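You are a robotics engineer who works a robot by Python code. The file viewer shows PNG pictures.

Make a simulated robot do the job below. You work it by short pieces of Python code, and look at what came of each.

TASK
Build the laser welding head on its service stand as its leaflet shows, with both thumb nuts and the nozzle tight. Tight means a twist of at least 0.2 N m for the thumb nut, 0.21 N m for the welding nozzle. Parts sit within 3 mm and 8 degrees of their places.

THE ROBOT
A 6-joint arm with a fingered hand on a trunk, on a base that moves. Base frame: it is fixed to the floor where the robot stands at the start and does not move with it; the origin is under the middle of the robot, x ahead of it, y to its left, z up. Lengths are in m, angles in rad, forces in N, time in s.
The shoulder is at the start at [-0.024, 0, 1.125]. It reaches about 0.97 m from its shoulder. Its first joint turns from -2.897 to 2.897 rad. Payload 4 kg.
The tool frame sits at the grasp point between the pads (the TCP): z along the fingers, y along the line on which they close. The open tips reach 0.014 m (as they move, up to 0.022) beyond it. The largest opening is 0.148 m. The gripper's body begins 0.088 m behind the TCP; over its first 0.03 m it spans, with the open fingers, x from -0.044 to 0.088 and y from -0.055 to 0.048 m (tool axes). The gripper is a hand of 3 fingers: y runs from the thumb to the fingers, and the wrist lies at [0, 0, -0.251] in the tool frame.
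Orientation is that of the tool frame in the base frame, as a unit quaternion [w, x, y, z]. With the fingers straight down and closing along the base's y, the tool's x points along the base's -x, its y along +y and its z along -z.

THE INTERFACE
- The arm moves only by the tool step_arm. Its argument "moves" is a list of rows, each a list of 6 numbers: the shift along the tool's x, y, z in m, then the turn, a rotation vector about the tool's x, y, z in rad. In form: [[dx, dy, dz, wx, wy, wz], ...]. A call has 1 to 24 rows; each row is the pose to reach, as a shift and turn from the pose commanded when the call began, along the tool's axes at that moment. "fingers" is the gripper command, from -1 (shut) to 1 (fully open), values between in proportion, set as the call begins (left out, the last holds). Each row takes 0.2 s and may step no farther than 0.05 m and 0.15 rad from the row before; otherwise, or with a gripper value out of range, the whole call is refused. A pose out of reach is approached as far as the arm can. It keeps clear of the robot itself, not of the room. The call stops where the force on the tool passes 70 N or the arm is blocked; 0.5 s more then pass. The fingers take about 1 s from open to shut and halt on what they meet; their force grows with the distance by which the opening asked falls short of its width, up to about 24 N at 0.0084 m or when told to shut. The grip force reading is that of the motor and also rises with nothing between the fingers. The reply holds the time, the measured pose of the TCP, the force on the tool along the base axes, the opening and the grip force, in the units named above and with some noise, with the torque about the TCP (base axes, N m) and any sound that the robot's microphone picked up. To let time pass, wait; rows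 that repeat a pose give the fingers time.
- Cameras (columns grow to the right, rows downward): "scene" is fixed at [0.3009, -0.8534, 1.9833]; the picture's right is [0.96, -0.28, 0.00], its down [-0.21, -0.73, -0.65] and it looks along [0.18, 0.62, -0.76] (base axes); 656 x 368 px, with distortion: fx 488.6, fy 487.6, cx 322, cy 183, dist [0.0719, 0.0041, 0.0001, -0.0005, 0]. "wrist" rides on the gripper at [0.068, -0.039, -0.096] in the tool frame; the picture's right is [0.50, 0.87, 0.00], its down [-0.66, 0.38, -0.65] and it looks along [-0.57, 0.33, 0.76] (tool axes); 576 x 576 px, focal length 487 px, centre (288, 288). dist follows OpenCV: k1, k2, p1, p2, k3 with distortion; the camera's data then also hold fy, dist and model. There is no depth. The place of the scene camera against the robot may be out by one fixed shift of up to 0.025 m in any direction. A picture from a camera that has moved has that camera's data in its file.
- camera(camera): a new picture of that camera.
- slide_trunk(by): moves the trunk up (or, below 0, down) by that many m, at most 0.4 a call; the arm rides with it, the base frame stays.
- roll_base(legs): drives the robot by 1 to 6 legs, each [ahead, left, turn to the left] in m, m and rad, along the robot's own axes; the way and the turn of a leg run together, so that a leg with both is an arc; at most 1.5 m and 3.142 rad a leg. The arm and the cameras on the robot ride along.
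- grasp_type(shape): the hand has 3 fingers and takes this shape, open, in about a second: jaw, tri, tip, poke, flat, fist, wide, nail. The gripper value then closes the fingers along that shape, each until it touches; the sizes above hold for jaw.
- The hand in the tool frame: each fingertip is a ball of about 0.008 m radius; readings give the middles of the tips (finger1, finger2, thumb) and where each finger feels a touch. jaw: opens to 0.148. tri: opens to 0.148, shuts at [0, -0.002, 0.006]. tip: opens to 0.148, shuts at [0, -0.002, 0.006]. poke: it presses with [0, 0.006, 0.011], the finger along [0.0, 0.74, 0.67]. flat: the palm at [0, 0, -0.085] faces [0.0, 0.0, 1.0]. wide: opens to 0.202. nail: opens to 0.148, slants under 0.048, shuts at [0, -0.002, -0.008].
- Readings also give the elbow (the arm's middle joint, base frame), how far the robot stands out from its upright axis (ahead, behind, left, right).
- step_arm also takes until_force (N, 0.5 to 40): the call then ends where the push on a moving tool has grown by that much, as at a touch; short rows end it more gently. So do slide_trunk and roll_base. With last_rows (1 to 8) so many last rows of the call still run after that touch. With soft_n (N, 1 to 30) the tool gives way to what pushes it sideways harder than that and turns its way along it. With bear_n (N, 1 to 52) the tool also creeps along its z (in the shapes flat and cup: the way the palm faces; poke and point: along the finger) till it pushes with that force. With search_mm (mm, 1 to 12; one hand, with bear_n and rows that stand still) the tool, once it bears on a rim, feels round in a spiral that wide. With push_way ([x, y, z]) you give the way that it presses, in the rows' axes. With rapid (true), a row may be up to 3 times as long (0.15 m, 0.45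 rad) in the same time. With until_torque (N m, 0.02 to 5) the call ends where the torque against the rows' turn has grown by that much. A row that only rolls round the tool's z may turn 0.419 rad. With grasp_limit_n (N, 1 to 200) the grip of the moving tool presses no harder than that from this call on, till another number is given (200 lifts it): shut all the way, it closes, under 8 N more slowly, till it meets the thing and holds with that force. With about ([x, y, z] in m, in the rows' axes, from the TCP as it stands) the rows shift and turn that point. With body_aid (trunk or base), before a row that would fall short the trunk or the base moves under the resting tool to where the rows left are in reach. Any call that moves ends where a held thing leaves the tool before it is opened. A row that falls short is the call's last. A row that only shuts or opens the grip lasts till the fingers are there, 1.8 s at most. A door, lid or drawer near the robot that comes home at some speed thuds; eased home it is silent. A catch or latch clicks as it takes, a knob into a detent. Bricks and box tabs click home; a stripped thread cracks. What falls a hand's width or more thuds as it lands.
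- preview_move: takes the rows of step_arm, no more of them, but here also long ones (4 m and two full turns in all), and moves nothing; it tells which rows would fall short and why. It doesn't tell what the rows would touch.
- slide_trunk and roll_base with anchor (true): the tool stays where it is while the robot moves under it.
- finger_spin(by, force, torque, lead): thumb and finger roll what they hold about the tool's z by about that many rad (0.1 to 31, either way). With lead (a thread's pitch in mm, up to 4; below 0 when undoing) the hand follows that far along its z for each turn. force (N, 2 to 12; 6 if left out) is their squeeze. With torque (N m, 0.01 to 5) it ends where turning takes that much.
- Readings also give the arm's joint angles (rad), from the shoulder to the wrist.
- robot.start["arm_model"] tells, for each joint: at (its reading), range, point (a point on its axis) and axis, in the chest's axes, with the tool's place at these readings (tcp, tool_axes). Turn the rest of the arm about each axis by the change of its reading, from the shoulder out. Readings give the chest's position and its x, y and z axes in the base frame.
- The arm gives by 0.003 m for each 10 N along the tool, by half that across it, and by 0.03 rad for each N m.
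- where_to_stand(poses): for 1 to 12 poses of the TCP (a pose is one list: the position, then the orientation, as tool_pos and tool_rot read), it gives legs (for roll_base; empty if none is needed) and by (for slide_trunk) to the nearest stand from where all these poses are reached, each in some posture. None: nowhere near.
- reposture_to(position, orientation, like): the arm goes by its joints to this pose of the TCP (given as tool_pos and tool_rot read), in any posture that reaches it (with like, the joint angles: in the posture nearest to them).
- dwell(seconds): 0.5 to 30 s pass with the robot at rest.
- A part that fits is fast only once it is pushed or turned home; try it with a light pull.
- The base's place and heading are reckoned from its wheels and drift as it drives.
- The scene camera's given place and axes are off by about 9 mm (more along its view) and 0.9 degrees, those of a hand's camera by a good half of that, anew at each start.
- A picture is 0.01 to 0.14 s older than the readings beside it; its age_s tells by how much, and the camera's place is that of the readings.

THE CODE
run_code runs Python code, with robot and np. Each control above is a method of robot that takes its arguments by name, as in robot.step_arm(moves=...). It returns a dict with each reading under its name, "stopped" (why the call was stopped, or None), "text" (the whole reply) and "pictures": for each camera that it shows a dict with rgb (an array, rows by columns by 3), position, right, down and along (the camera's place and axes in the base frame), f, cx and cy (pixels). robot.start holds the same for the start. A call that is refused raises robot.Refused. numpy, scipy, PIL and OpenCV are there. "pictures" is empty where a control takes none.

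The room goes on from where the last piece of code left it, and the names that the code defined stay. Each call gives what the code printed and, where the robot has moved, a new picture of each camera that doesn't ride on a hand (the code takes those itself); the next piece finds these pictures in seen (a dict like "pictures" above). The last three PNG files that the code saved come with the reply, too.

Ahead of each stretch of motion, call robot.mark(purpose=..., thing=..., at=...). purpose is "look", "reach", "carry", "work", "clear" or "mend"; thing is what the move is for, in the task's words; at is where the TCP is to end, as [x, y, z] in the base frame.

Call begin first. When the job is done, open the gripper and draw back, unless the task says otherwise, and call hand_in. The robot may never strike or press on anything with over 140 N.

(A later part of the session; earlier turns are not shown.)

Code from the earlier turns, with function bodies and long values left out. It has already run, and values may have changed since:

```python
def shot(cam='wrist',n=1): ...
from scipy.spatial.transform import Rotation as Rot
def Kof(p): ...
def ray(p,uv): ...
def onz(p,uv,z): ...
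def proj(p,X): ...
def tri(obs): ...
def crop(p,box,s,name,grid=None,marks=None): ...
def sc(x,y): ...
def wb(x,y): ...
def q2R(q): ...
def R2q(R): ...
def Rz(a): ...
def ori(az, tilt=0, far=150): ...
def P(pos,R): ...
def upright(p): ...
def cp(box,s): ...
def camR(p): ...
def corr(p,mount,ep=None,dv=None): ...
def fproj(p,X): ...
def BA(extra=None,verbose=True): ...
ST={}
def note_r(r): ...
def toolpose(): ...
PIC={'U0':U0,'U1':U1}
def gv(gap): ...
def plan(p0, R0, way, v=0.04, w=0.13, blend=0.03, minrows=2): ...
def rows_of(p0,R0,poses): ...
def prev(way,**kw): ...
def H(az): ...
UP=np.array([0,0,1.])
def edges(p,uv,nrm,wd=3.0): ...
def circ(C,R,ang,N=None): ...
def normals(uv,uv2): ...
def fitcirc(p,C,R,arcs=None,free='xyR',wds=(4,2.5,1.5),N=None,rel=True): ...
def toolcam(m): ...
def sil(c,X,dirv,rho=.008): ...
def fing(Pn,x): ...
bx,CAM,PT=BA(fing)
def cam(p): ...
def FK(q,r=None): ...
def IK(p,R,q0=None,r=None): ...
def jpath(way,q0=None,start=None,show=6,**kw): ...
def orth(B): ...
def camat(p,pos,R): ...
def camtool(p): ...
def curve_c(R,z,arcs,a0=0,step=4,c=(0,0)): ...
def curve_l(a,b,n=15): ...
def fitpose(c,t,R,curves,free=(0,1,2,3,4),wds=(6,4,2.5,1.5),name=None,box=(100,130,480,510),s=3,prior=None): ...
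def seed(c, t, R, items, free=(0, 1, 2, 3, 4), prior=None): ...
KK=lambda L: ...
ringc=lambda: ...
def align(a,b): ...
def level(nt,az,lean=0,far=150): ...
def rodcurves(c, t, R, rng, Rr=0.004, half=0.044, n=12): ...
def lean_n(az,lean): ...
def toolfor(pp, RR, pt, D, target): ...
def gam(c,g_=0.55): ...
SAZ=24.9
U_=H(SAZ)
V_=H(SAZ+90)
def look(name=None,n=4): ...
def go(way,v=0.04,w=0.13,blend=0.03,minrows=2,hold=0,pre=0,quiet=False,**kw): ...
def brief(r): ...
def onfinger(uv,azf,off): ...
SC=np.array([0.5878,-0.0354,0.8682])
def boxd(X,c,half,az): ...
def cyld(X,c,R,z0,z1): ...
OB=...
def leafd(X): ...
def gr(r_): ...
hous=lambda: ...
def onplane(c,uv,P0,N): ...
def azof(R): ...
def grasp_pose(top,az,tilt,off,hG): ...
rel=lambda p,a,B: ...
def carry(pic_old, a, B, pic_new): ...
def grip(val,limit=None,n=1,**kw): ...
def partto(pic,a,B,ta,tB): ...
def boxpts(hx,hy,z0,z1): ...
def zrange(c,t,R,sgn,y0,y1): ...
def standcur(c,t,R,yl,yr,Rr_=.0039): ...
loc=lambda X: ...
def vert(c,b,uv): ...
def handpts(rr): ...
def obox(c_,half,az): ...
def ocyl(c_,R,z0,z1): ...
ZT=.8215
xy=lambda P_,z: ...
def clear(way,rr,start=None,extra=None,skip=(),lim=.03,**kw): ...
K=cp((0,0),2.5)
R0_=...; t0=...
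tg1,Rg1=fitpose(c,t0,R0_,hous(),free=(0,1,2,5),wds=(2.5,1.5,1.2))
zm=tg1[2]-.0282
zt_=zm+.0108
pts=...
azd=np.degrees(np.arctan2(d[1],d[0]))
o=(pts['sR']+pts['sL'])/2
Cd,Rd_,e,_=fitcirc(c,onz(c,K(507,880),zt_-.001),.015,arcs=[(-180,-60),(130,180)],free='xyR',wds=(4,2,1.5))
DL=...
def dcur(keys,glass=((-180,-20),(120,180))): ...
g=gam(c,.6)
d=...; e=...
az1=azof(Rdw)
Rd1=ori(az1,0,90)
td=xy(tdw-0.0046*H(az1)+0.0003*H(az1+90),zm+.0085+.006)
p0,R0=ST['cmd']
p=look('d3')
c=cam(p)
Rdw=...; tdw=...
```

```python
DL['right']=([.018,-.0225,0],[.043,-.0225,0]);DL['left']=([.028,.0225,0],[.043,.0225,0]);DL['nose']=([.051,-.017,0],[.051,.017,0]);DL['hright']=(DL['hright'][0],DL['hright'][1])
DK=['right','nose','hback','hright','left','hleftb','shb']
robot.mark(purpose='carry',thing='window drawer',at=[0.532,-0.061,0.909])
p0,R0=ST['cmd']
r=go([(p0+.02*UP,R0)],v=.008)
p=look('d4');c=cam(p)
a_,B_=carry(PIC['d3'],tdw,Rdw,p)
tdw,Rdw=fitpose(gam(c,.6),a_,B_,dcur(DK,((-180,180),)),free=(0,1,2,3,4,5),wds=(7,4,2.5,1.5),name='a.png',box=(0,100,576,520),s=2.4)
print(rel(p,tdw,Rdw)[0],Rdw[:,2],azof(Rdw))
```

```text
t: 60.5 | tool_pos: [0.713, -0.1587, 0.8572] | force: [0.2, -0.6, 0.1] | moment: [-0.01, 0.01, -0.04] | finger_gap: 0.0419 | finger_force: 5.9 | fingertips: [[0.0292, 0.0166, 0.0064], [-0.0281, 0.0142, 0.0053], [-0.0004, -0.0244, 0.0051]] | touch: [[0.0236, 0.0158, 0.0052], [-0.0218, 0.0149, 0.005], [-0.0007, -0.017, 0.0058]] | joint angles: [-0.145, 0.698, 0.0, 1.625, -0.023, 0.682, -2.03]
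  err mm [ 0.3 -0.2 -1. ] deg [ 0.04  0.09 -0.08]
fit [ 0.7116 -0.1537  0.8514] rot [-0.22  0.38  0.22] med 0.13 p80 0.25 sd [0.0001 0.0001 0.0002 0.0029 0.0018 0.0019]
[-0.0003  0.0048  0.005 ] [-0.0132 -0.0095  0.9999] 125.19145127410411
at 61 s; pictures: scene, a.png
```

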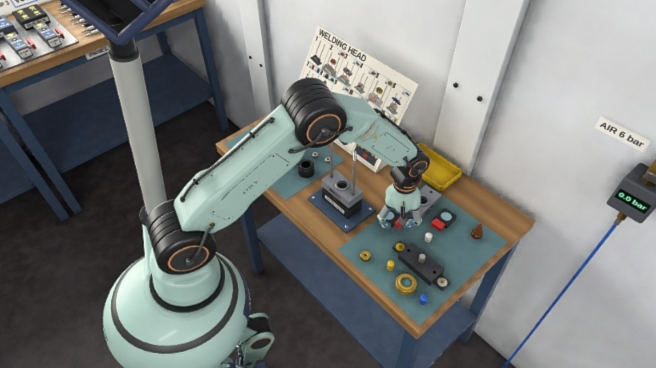

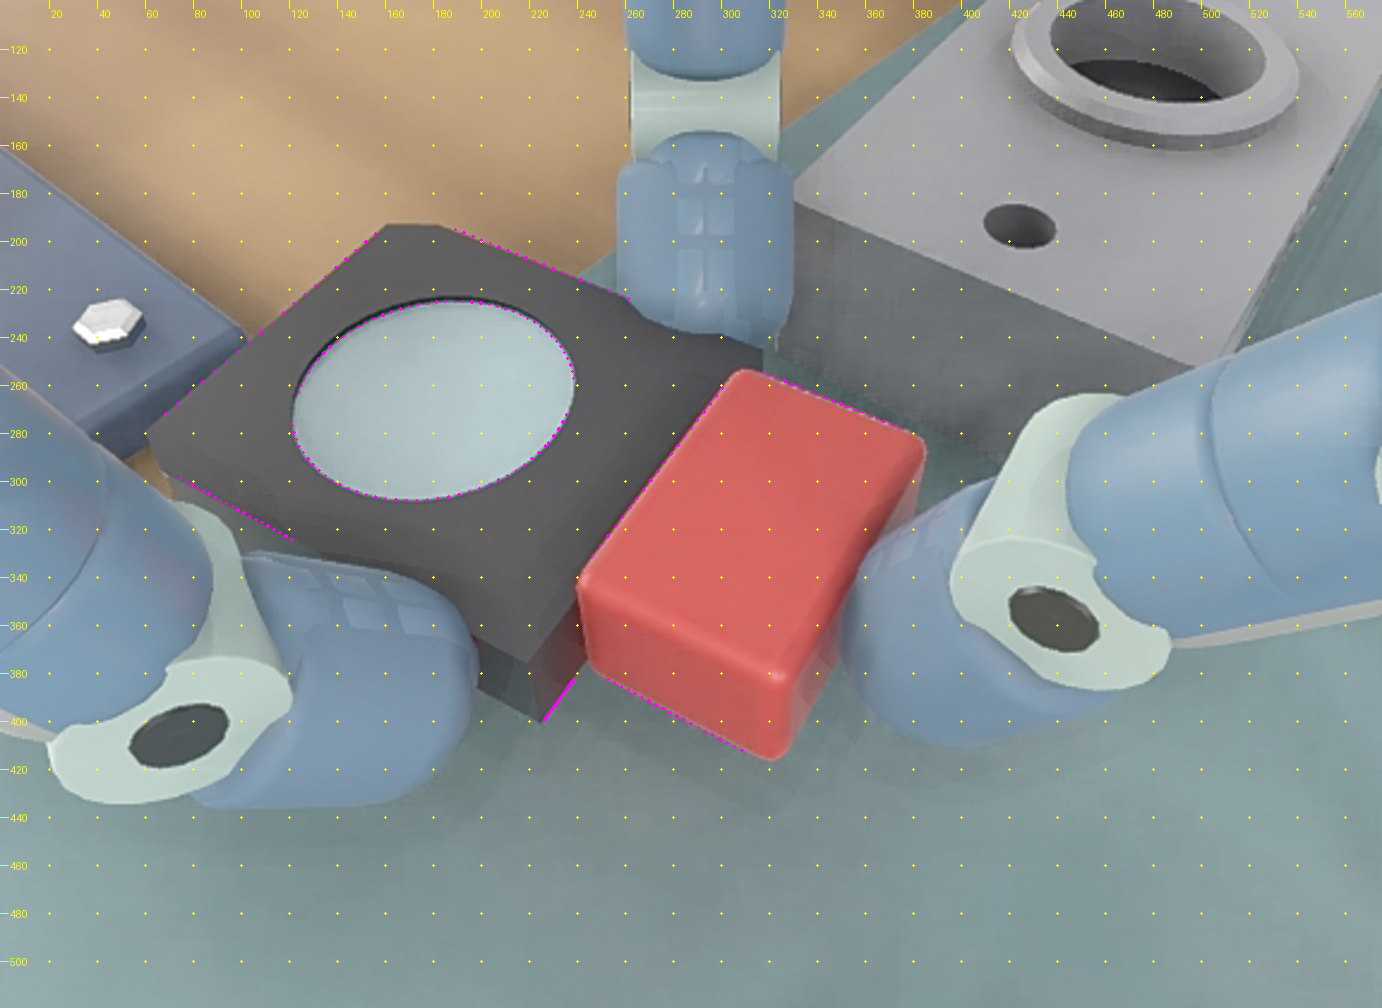

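```python
H1=SC+.043*UP
t_,R_=rel(p,tdw,Rdw);ex=t_+(boxpts(.036,.0225,-.011,0)+[.015,0,0])@R_.T
a,B=partto(p,tdw,Rdw,H1-.0075*UP-.089*U_,Rz(SAZ))
p0,R0=ST['cmd']
way=[(p0+.035*UP-0.02*U_,Rz(-10)@R0),(np.array([0.56,-0.2,0.905]),Rz(45)@B),(a-.02*U_-0.02*V_,B),(a,B)]
clear(way,[.033,.033,.024],extra=ex,blend=.04,v=.035);jpath(way,blend=.04,v=.035)
```

```text
clear {'base': (27, 'part', 16.0), 'h1': (10, 'part', 16.0), 'g1': (11, 'f20', 0.0)}
rows 16 bad 0 min|j5| 0.43 max step [0.06 0.06 0.   0.08 0.02 0.04 0.2 ] end [-0.45  0.29  0.    2.28 -0.1   0.45  0.1 ]
at 61 s; pictures: none, as the robot has not moved
```

```python
r=go(way,blend=.04,v=.035)
p=look('d5',6);c=cam(p)
a_,B_=carry(PIC['d4'],tdw,Rdw,p)
tdw,Rdw=fitpose(gam(c,.6),a_,B_,dcur(DK,((-180,180),)),free=(0,1,2,3,4,5),wds=(7,4,2.5,1.5),name='a.png',box=(0,0,576,576),s=2.5)
print(rel(p,tdw,Rdw)[0],Rdw[:,2],azof(Rdw))
crop(gam(c,.6),(0,40,300,320),5,'b.png',grid=10)
```

```text
t: 64.1 | tool_pos: [0.5016, -0.0741, 0.9091] | force: [-0.2, 0.2, 0.0] | moment: [-0.02, 0.03, -0.03] | finger_gap: 0.0419 | finger_force: 6.7 | fingertips: [[0.0278, 0.0175, 0.006], [-0.0275, 0.0161, 0.0049], [-0.0008, -0.0223, 0.0046]] | touch: [[0.0225, 0.0169, 0.0059], [-0.0229, 0.0159, 0.0051], [0.0002, -0.0166, 0.005]] | joint angles: [-0.456, 0.291, 0.0, 2.274, -0.106, 0.457, 0.103]
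  err mm [-0.3  0.4 -0.1] deg [-0.03  0.15  0.12]
fit [ 0.5084 -0.0734  0.9025] rot [ 0.07 -0.11 -0.09] med 0.1 p80 0.3 sd [0.0002 0.0001 0.0003 0.0033 0.0027 0.0025]
[-0.001   0.0062  0.0055] [ 0.0014 -0.0015  1.    ] 24.93328821964055
at 64 s; pictures: scene, a.png, b.png
```

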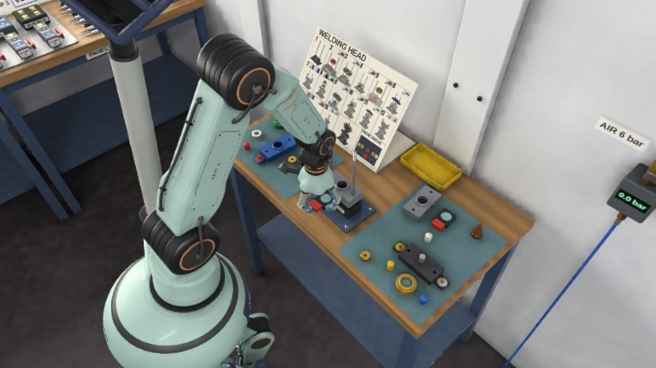

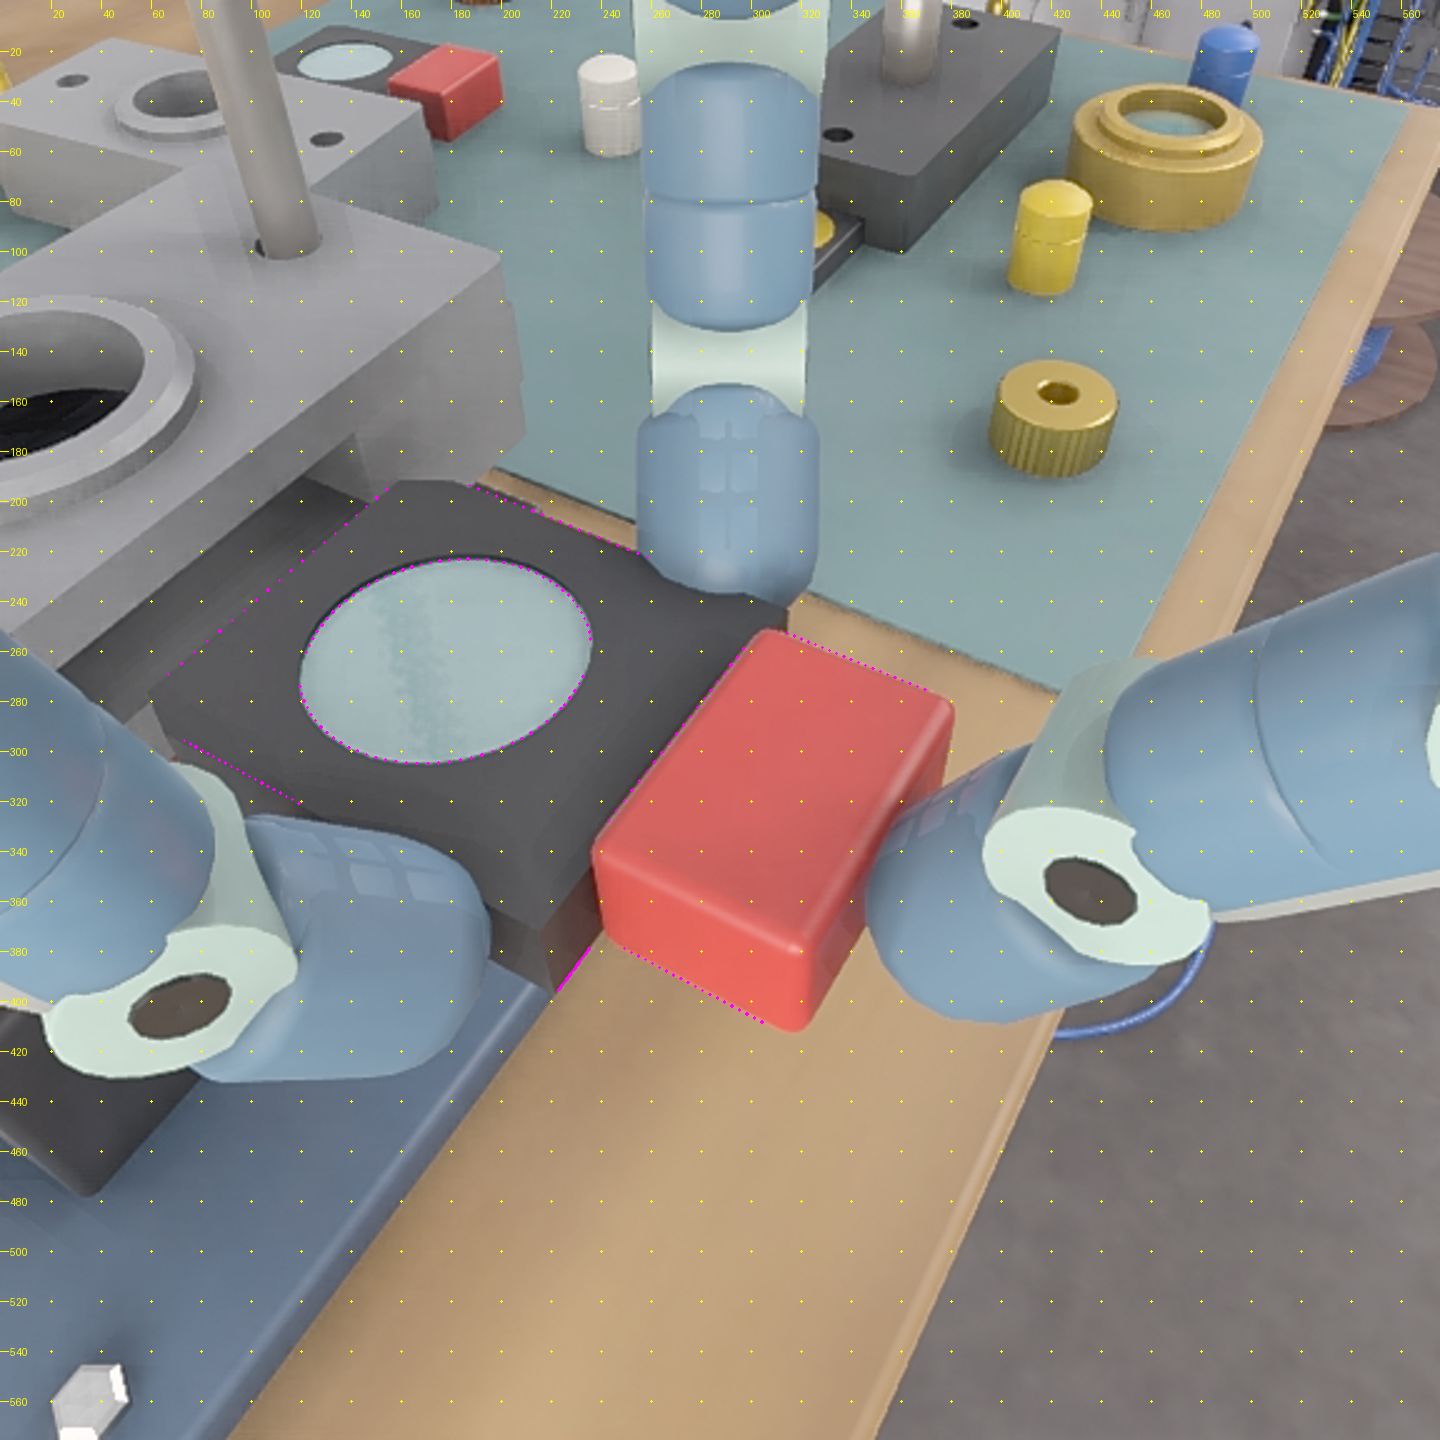

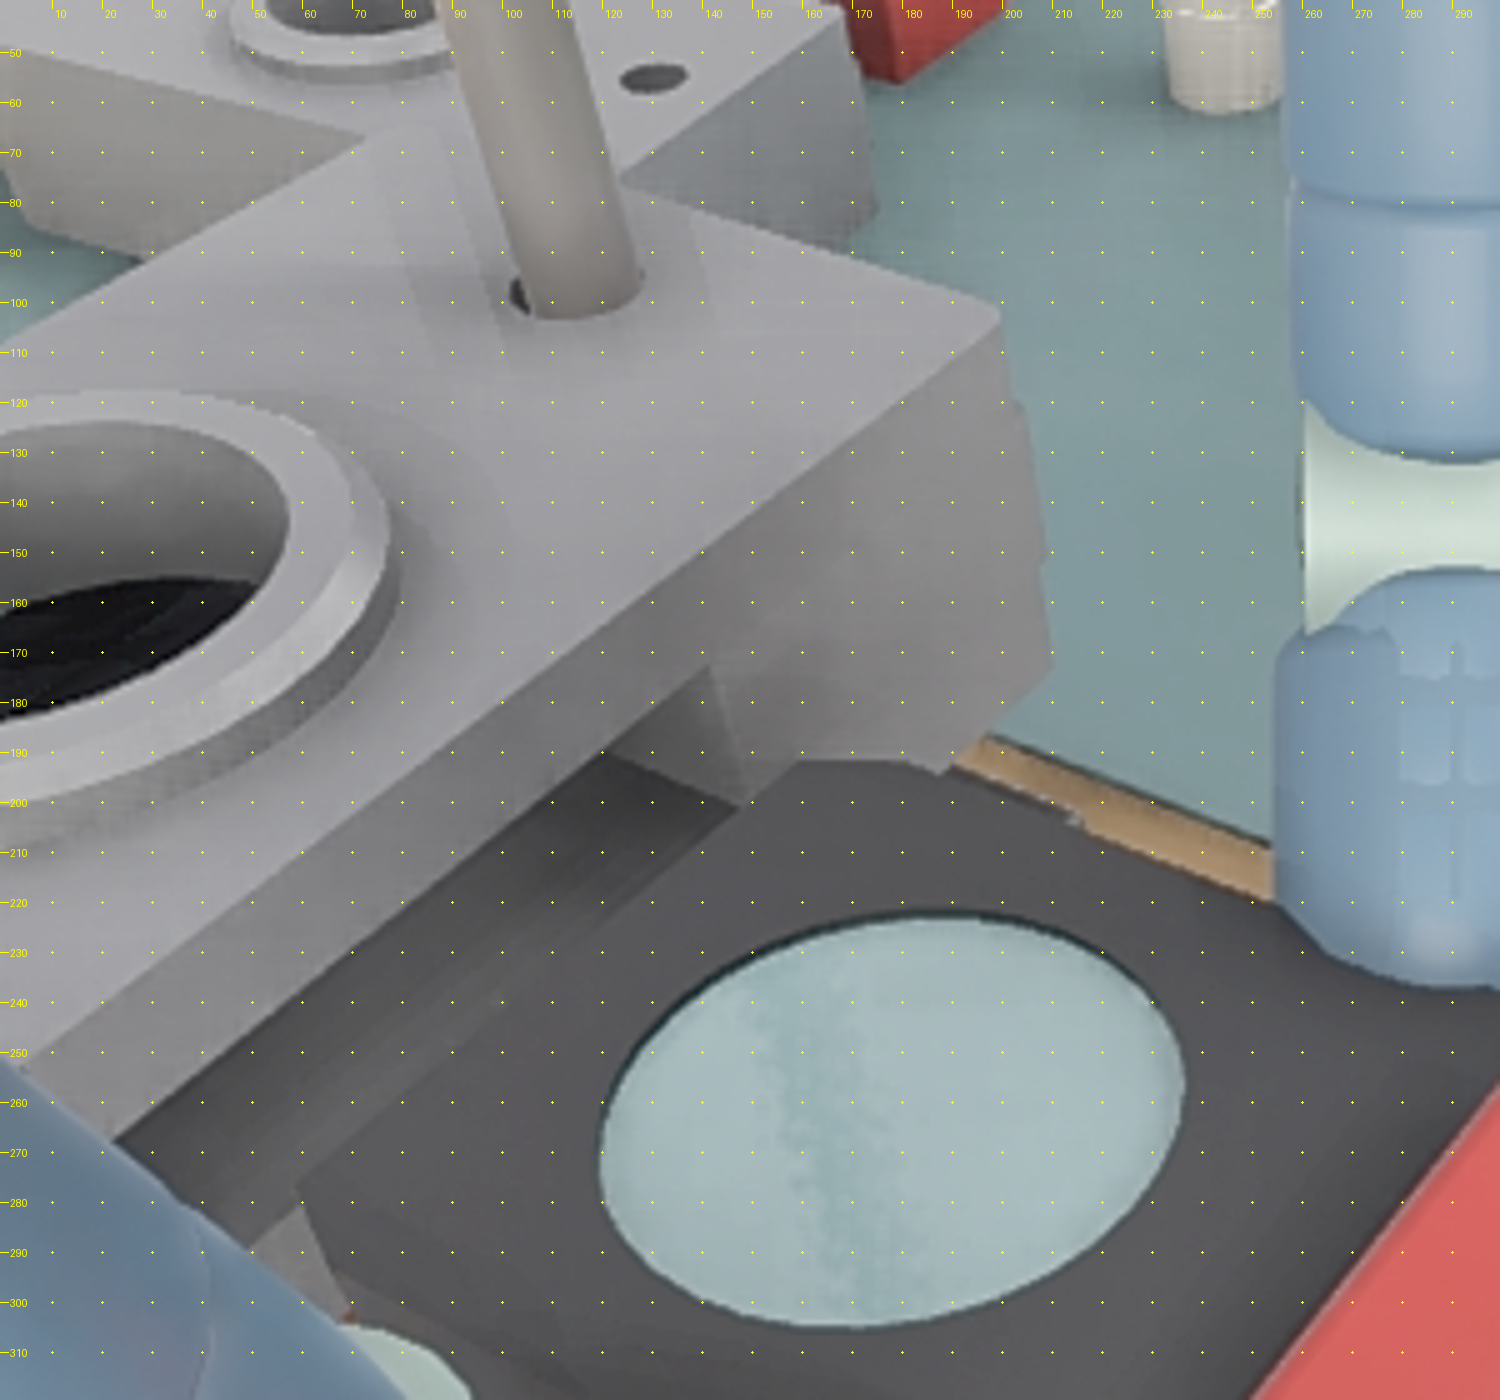

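```python
K=cp((0,40),5)
t0,R0_=seed(c,H1,Rz(SAZ),[('l',[-.028,.05,0],[-.028,-.05,0],KK([(40,1048),(990,322)])),('l',[.0277,.05,0],[.0277,-.05,0],KK([(10,338),(350,140)])),('l',[-.028,-.0556,0],[.028,-.0556,0],KK([(650,194),(980,300)])),(.0148,.004,KK([(290,520),(100,421),(20,716),(200,640)]))],free=(0,1,2,5))
hc2=lambda:[curve_l([-.028,.012,0],[-.028,-.05,0],40),curve_l([.0277,-.022,0],[.0277,-.048,0],15),curve_l([-.024,-.0556,0],[-.004,-.0556,0],15),curve_c(.0148,.004,[(170,310)]),curve_l([-.028,.01,-.007],[-.028,-.021,-.007],25)]+rodcurves(c,H1,Rz(SAZ),{-1:[(.003,.028,(1,-1))]},.0039,n=15)
th1,Rh1=fitpose(gam(c,.6),t0,Rz(SAZ),hc2(),free=(0,1,2,5),wds=(3,2,1.5),name='a.png',box=(0,0,300,320),s=4.5)
print(azof(Rh1))
loc=lambda X:(Rh1.T@(X-th1)).round(4)
for q in [(710,665),(740,805),(250,1250),(115,1140)]:print('slot',loc(onplane(c,K(*q),th1+Rh1@[-.028,0,0],Rh1[:,0])))
for y in(.019,-.019):print('nose top',loc(tdw+Rdw@[.051,y,0]))
print('shoulder',loc(tdw))
```

```text
seed rms 0.41
fit [ 0.5883 -0.0359  0.9108] rot [0.   0.   0.09] med 0.13 p80 0.24 sd [0.0002 0.0001 0.0001 0.0018]
24.991180968744715
slot [-0.028  -0.0226 -0.007 ]
slot [-0.028  -0.0218 -0.0174]
slot [-0.028   0.0195 -0.019 ]
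slot [-0.028   0.0226 -0.0071]
nose top [-0.0372  0.0188 -0.0082]
nose top [-0.0372 -0.0192 -0.0083]
shoulder [-0.0882 -0.0002 -0.0082]
at 64 s; pictures: a.png
```

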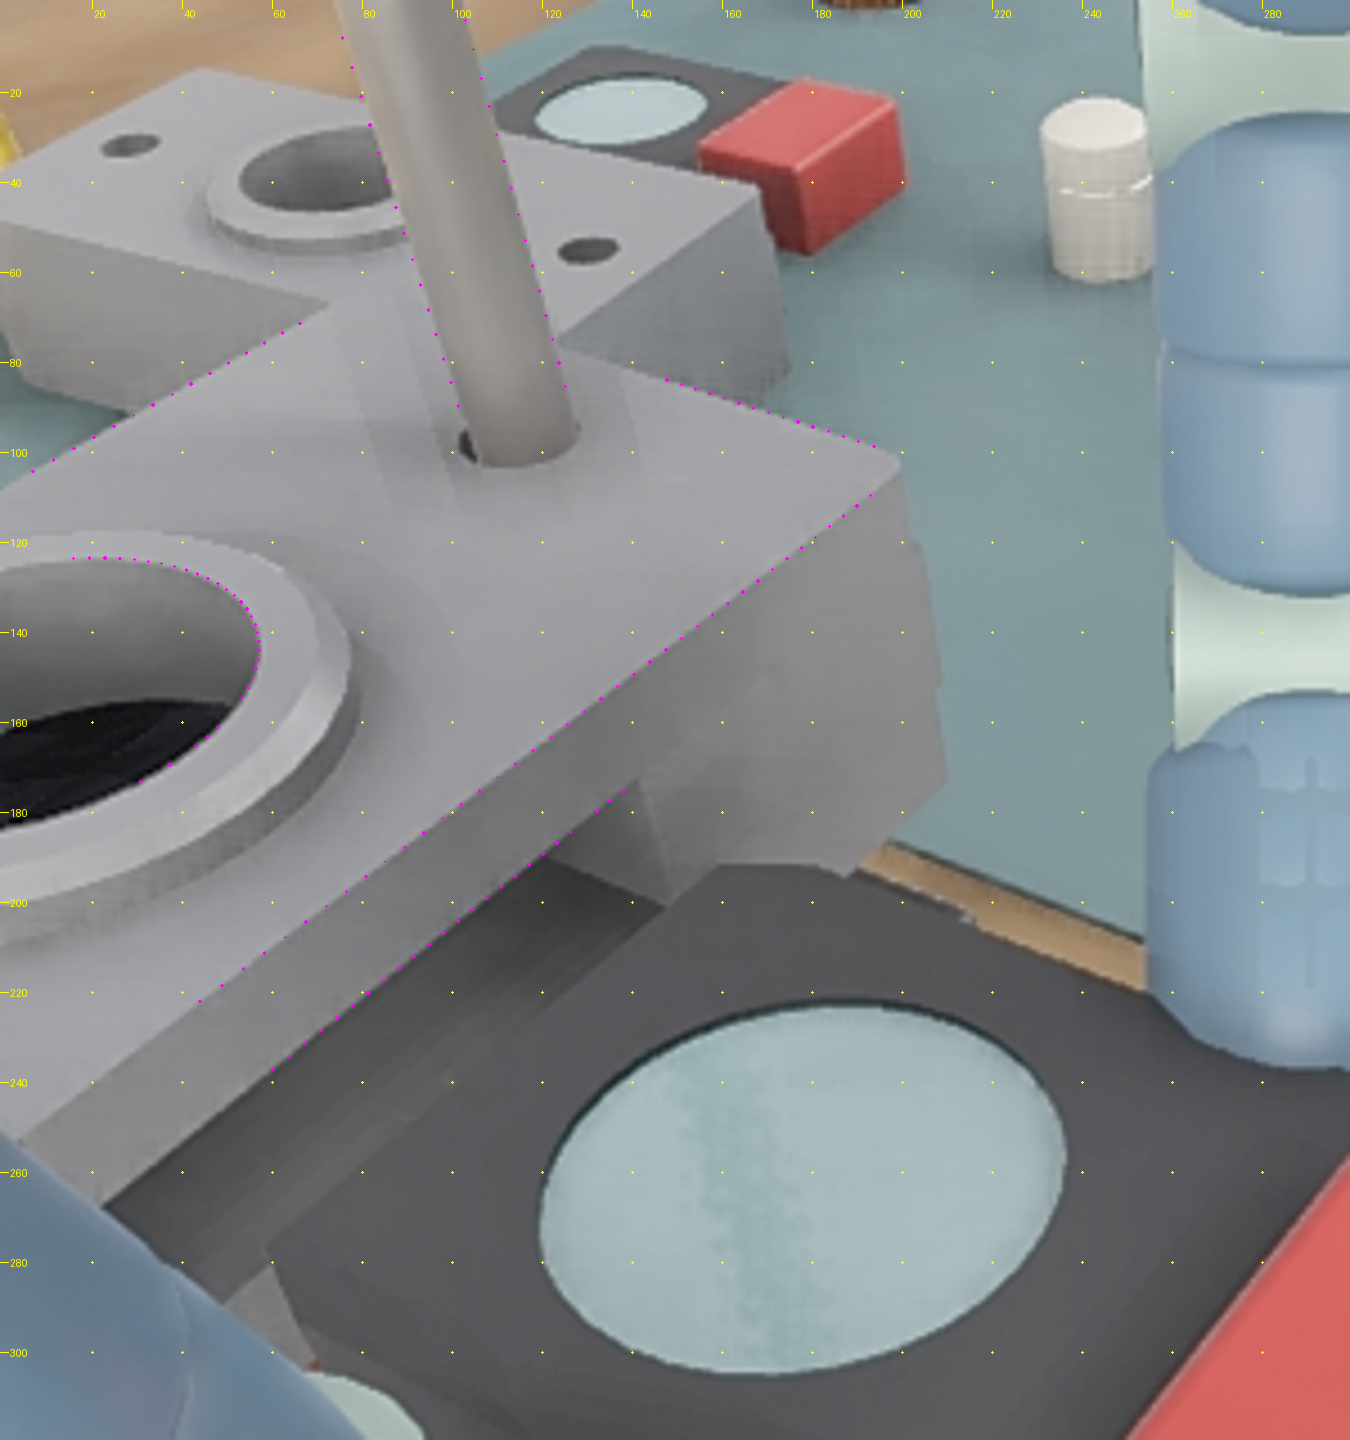

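```python
p0,R0=ST['cmd'];o_=0.0009*UP+0.0002*V_
r=go([(p0+o_+.004*U_,R0),(p0+o_+.0332*U_,R0)],v=.005,blend=.002,until_force=2.5)
p=look('d6',4);c=cam(p)
crop(gam(c,.6),(0,0,576,576),2.2,'a.png',grid=20)
print((ST['cmd'][0]-p0)@U_)
```

```text
t: 66.2 | tool_pos: [0.5332, -0.0608, 0.9098] | force: [0.1, -0.1, -1.5] | moment: [-0.05, 0.04, 0.03] | finger_gap: 0.0423 | finger_force: 6.4 | fingertips: [[0.0278, 0.0175, 0.006], [-0.0281, 0.0169, 0.0056], [-0.0008, -0.0223, 0.0046]] | touch: [[0.0224, 0.0166, 0.006], [-0.0218, 0.0175, 0.0048], [0.0001, -0.0158, 0.0051]] | joint angles: [-0.452, 0.344, 0.0, 2.166, -0.091, 0.515, 0.084]
  err mm [ 0.  -0.3  0.9] deg [0.05 0.11 0.16]
0.03226987736300885
at 66 s; pictures: scene, a.png
```

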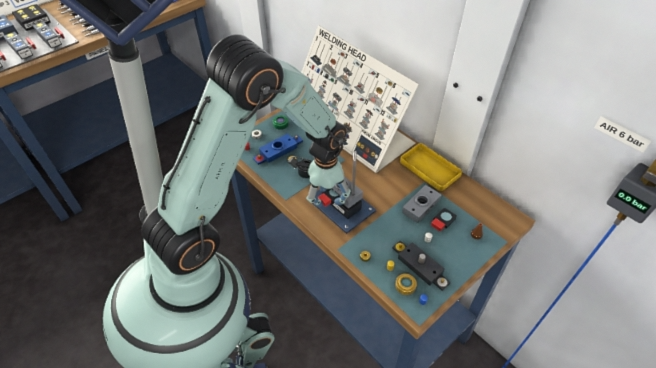

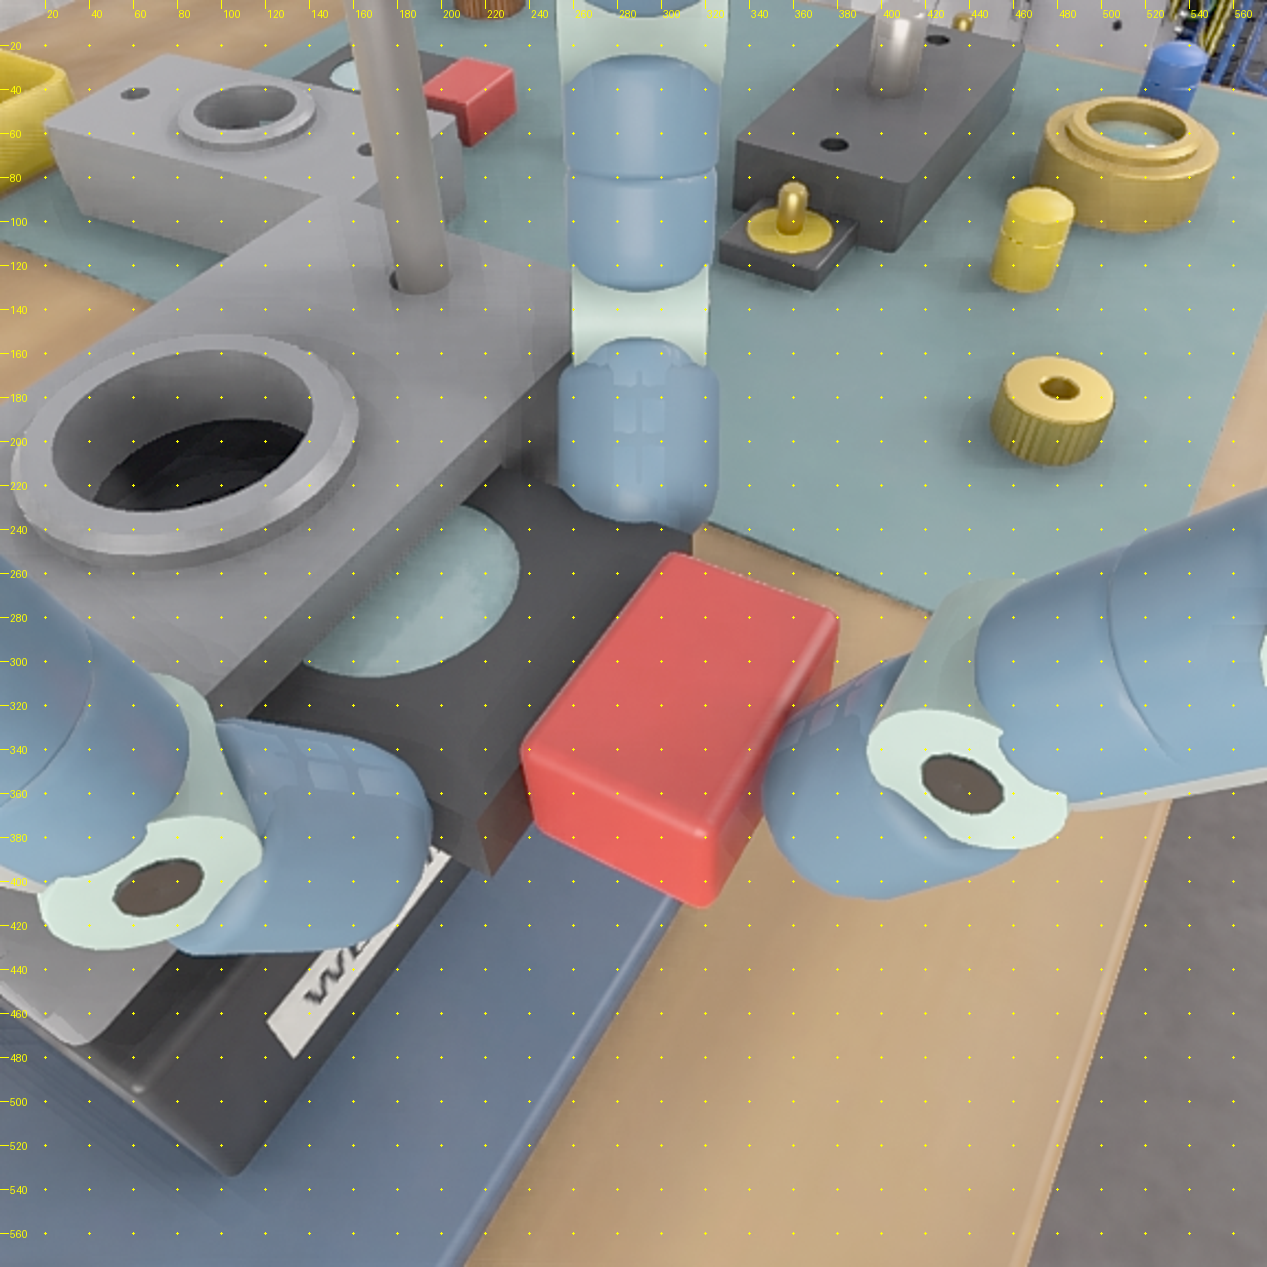

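```python
def Rv(axis,deg): return Rot.from_rotvec(np.array(axis)*np.radians(deg)).as_matrix()
p0,R0=ST['cmd']
Hc=p0+ (0.0882-0.0332)*U_+0.0062*U_   # housing axis, in this picture's frame (z of the TCP)
robot.mark(purpose='work',thing='window drawer',at=(Hc-.063*U_).tolist())
r=grip(gr(.037),12)
Rpush=ori(SAZ,15,90)
zt0=p0[2]-.0055
def pushpose(u,z):   # u: axis of the tips, along U from the housing axis; z: height of the far tips' middles
    G=xy(Hc+u*U_,z-.005*np.sin(np.radians(15)));return G-.006*Rpush[:,2]
r=go([(p0+.006*UP-.008*U_,R0),(pushpose(-.108,zt0+.003),Rpush)],v=.02,blend=.006,quiet=True)
r=go([(pushpose(-.100,zt0+.002),Rpush)],v=.003,fingers=gv(.004),minrows=4)
p=look('d7',4);c=cam(p)
crop(gam(c,.6),(0,0,576,576),2.2,'a.png',grid=20)
```

```text
t: 67.1 | tool_pos: [0.5336, -0.0607, 0.9102] | force: [0.2, 0.0, -0.5] | mean force: [-0.1, -0.1, -0.82] | moment: [-0.04, 0.02, -0.02] | finger_gap: 0.0589 | finger_force: 0.0 | fingertips: [[0.034, 0.0203, 0.0064], [-0.0339, 0.02, 0.0054], [0.0001, -0.0352, 0.0056]] | joint angles: [-0.452, 0.342, 0.0, 2.168, -0.091, 0.511, 0.082]
  err mm [ 2.5  3.4 -0.9] deg [-0.44  1.01 -0.39]
t: 69.6 | tool_pos: [0.4995, -0.0764, 0.9104] | force: [0.8, -0.4, 1.5] | moment: [-0.02, 0.01, 0.01] | finger_gap: 0.0232 | finger_force: 0.1 | fingertips: [[0.0183, 0.0096, 0.0057], [-0.0201, 0.0113, 0.0072], [0.0006, -0.0187, 0.0059]] | joint angles: [-0.468, 0.209, 0.0, 2.473, -0.599, 0.12, 0.614]
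  err mm [ 3.7  3.2 -1.7] deg [-0.48  1.17 -0.3 ]
at 70 s; pictures: scene, a.png
```

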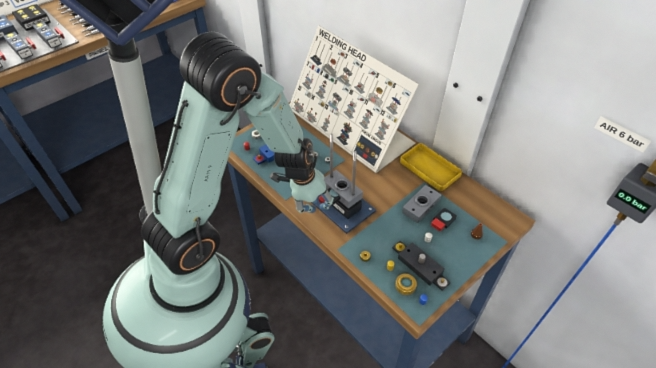

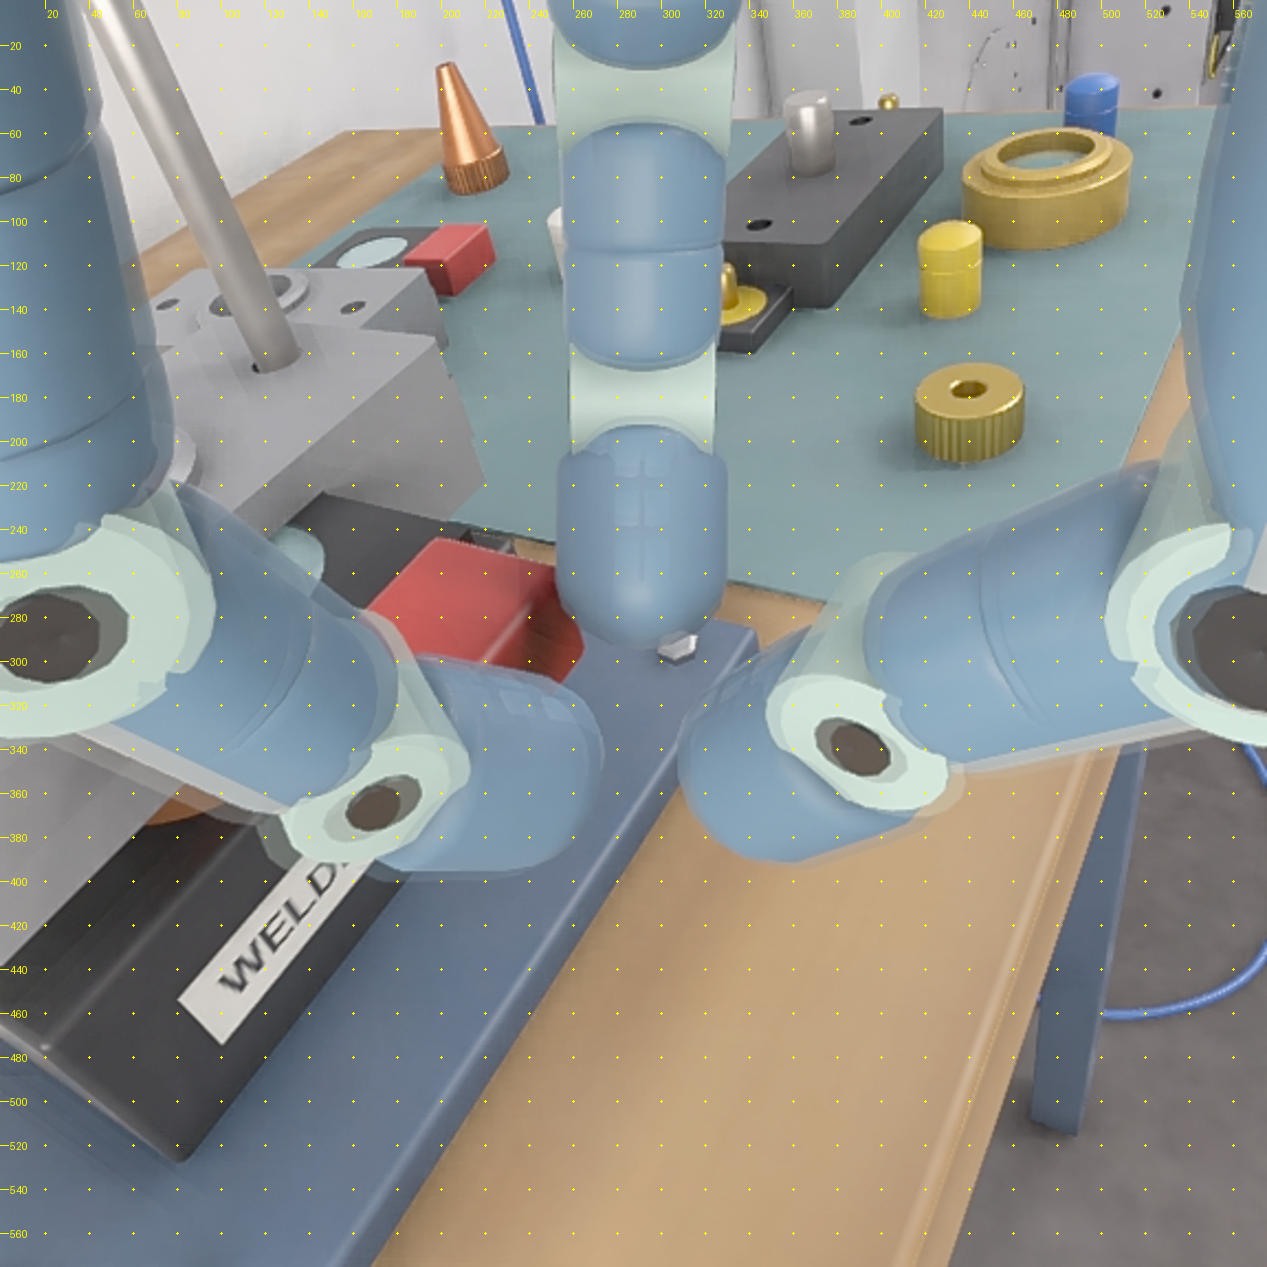

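```python
p=look('d7',2);p0,R0=ST['cmd']
print(Rz(SAZ).T@(p0-SC))
u0=(p0+R0@[0,0,.006]-SC)@U_
r=go([(p0+(-.055-u0)*U_-0.001*V_+.001*UP,R0)],v=.006,until_force=7)
p=look('d8',4);c=cam(p)
crop(gam(c,.6),(0,0,576,576),2.2,'a.png',grid=20)
p0,R0=ST['cmd'];print(Rz(SAZ).T@(p0+R0@[0,0,.006]-SC))
```

```text
[-0.0984 -0.0005  0.0414]
t: 72.7 | tool_pos: [0.5314, -0.0625, 0.9134] | force: [-5.9, -2.2, 0.6] | moment: [0.0, 0.05, 0.01] | finger_gap: 0.0031 | finger_force: 0.2 | fingertips: [[0.0084, 0.0025, 0.0053], [-0.0077, 0.0034, 0.0051], [-0.0002, -0.0095, 0.0054]] | touch: [[0.0105, 0.0105, 0.008], [-0.0102, 0.0118, 0.0069], -] | joint angles: [-0.463, 0.26, 0.0, 2.358, -0.382, 0.18, 0.391] | stopped in row 9: the force on the tool changed by as much as was asked; the commanded pose now lies on the row's line, as far along as the tool got
  err mm [-5.5 -1.8  2.2] deg [0.   0.14 0.02]
[-0.0606 -0.0001  0.0387]
at 73 s; pictures: scene, a.png
```

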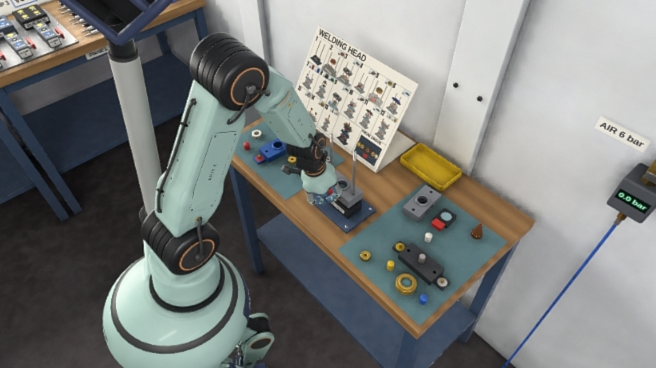

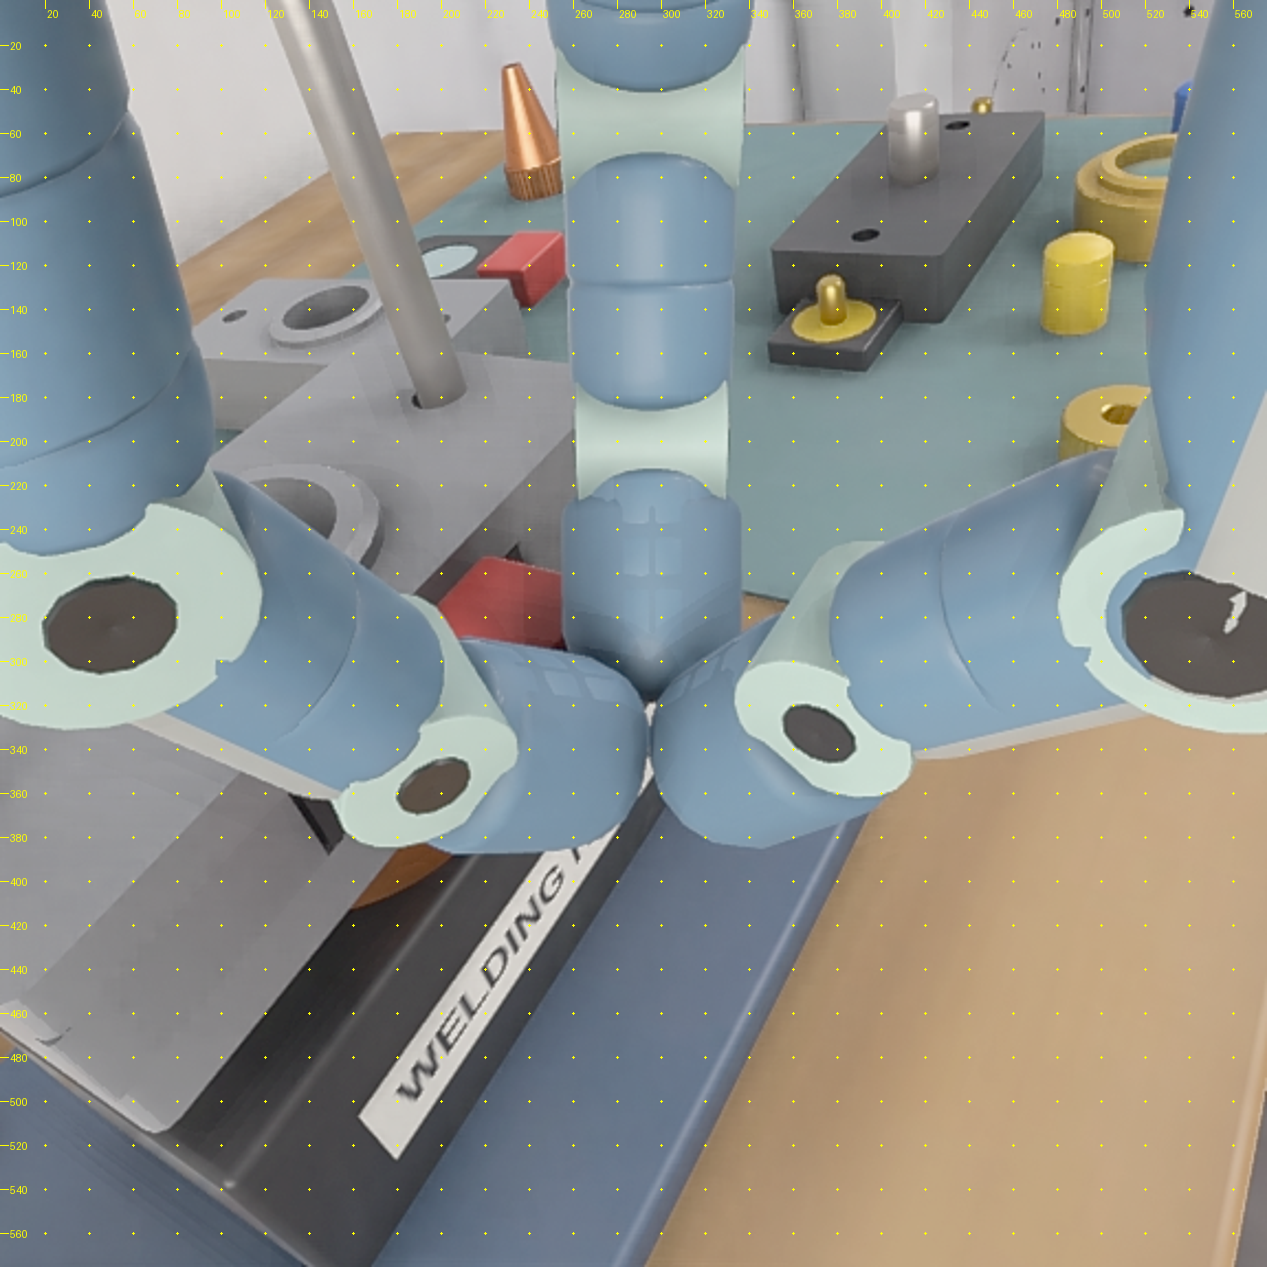

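```python
del OB['kb'];OB['kb']=obox(xy((PT['k1']+PT['k2'])/2,ZT+.011),[.028,.0556,.0115],24.8)
OB['dr1']=obox(H1-.0385*U_-.0105*UP,[.011,.016,.008],SAZ)
AZ=-8;tg,Rg=grasp_pose(xy(PT['gold'],ZT),AZ,4,.0264,.0087+.0022)
clear(None,.0635,start=(tg,Rg))
p0,R0=ST['cmd']
w1=[(p0-.02*U_+.003*UP,R0),(p0-.03*U_-.07*V_+.015*UP,ori(-25,8))]
w2=[(tg+.05*UP,Rg)]
clear(w1,.01,blend=.015);clear(w2,.0635,start=w1[-1]);jpath(w1+w2)
ps=plan(p0,R0,w1+w2,blend=.02)
print(len(ps))
def go2(way,k,fing,**kw):
    # one flowing path, the fingers told at row k
    p0,R0=ST['cmd'];ps=plan(p0,R0,way,**kw)
    r=robot.step_arm(moves=rows_of(p0,R0,ps[:k]));note_r(r)
    if r['stopped']:brief(r);return r
    p0,R0=ps[k-1];r=robot.step_arm(moves=rows_of(p0,R0,ps[k:]),fingers=fing);note_r(r);ST['cmd']=ps[-1];brief(r);return r
robot.mark(purpose='clear',thing='window drawer',at=w1[0][0].tolist())
r=go([(p0-.022*U_+.012*UP-.01*V_,R0)],v=.015,quiet=True)
robot.mark(purpose='reach',thing='gold lens ring',at=tg.tolist())
way=[(p0-.035*U_-.09*V_+.025*UP,ori(-25,8)),(tg+.05*UP,Rg)]
p1,R1=ST['cmd'];ps=plan(p1,R1,way,blend=.03)
for i,q in enumerate(ps[:6]): clear(None,min(.0635,.01+.0165*(i+1.5)),start=q,lim=.015)
```

```text
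clear {'ycap': (13, 'f10', 0.0), 'bcap': (30, 'f20', 0.0), 'nut2': (29, 'f10', 0.0), 'gold': (3, 'f20', 0.0), 'kb': (5, 'f20', 0.0)}
clear {'h1': (16, 'f10', 0.0), 'dr1': (-4, 'f10', 0.0)}
clear {'dr1': (12, 'f10', 0.25)}
rows 10 bad 0 min|j5| 0.17 max step [0.11 0.05 0.   0.08 0.09 0.1  0.24] end [ 0.2   0.48  0.    1.98  0.07  0.49 -1.17]
10
  err mm [ 3.1  0.5 -1. ] deg [ 0.02 -0.24  0.07]
clear {}
clear {}
clear {}
clear {}
clear {}
clear {}
at 74 s; pictures: scene
```

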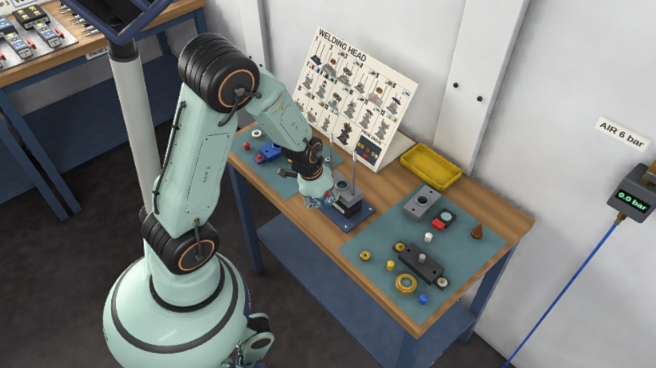

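```python
p=look('d9',4);c=cam(p)
crop(gam(c,.6),(0,120,320,480),4,'b.png',grid=20,marks=fproj(c,np.vstack([H1+curve_l([-.028,.05,0],[-.028,-.05,0],30)[0]@Rz(SAZ).T,H1+curve_l([-.028,.015,-.003],[-.028,-.015,-.003],12)[0]@Rz(SAZ).T])))
r=go(way,blend=.03,fingers=gr(.0635))
p=look('o1',6);c=cam(p)
crop(p,(0,0,576,576),2.5,'a.png',grid=20)
```

```text
t: 75.8 | tool_pos: [0.6372, -0.3315, 0.89] | force: [0.0, 0.2, 0.2] | moment: [0.02, -0.03, 0.01] | finger_gap: 0.1107 | finger_force: 0.0 | fingertips: [[0.0546, 0.0319, 0.0066], [-0.0555, 0.0317, 0.0066], [-0.0004, -0.063, 0.0063]] | joint angles: [0.204, 0.475, 0.0, 1.976, 0.08, 0.49, -1.183]
  err mm [1.8 1.1 1. ] deg [ 0.37 -0.04  0.1 ]
at 76 s; pictures: scene, b.png, a.png
```

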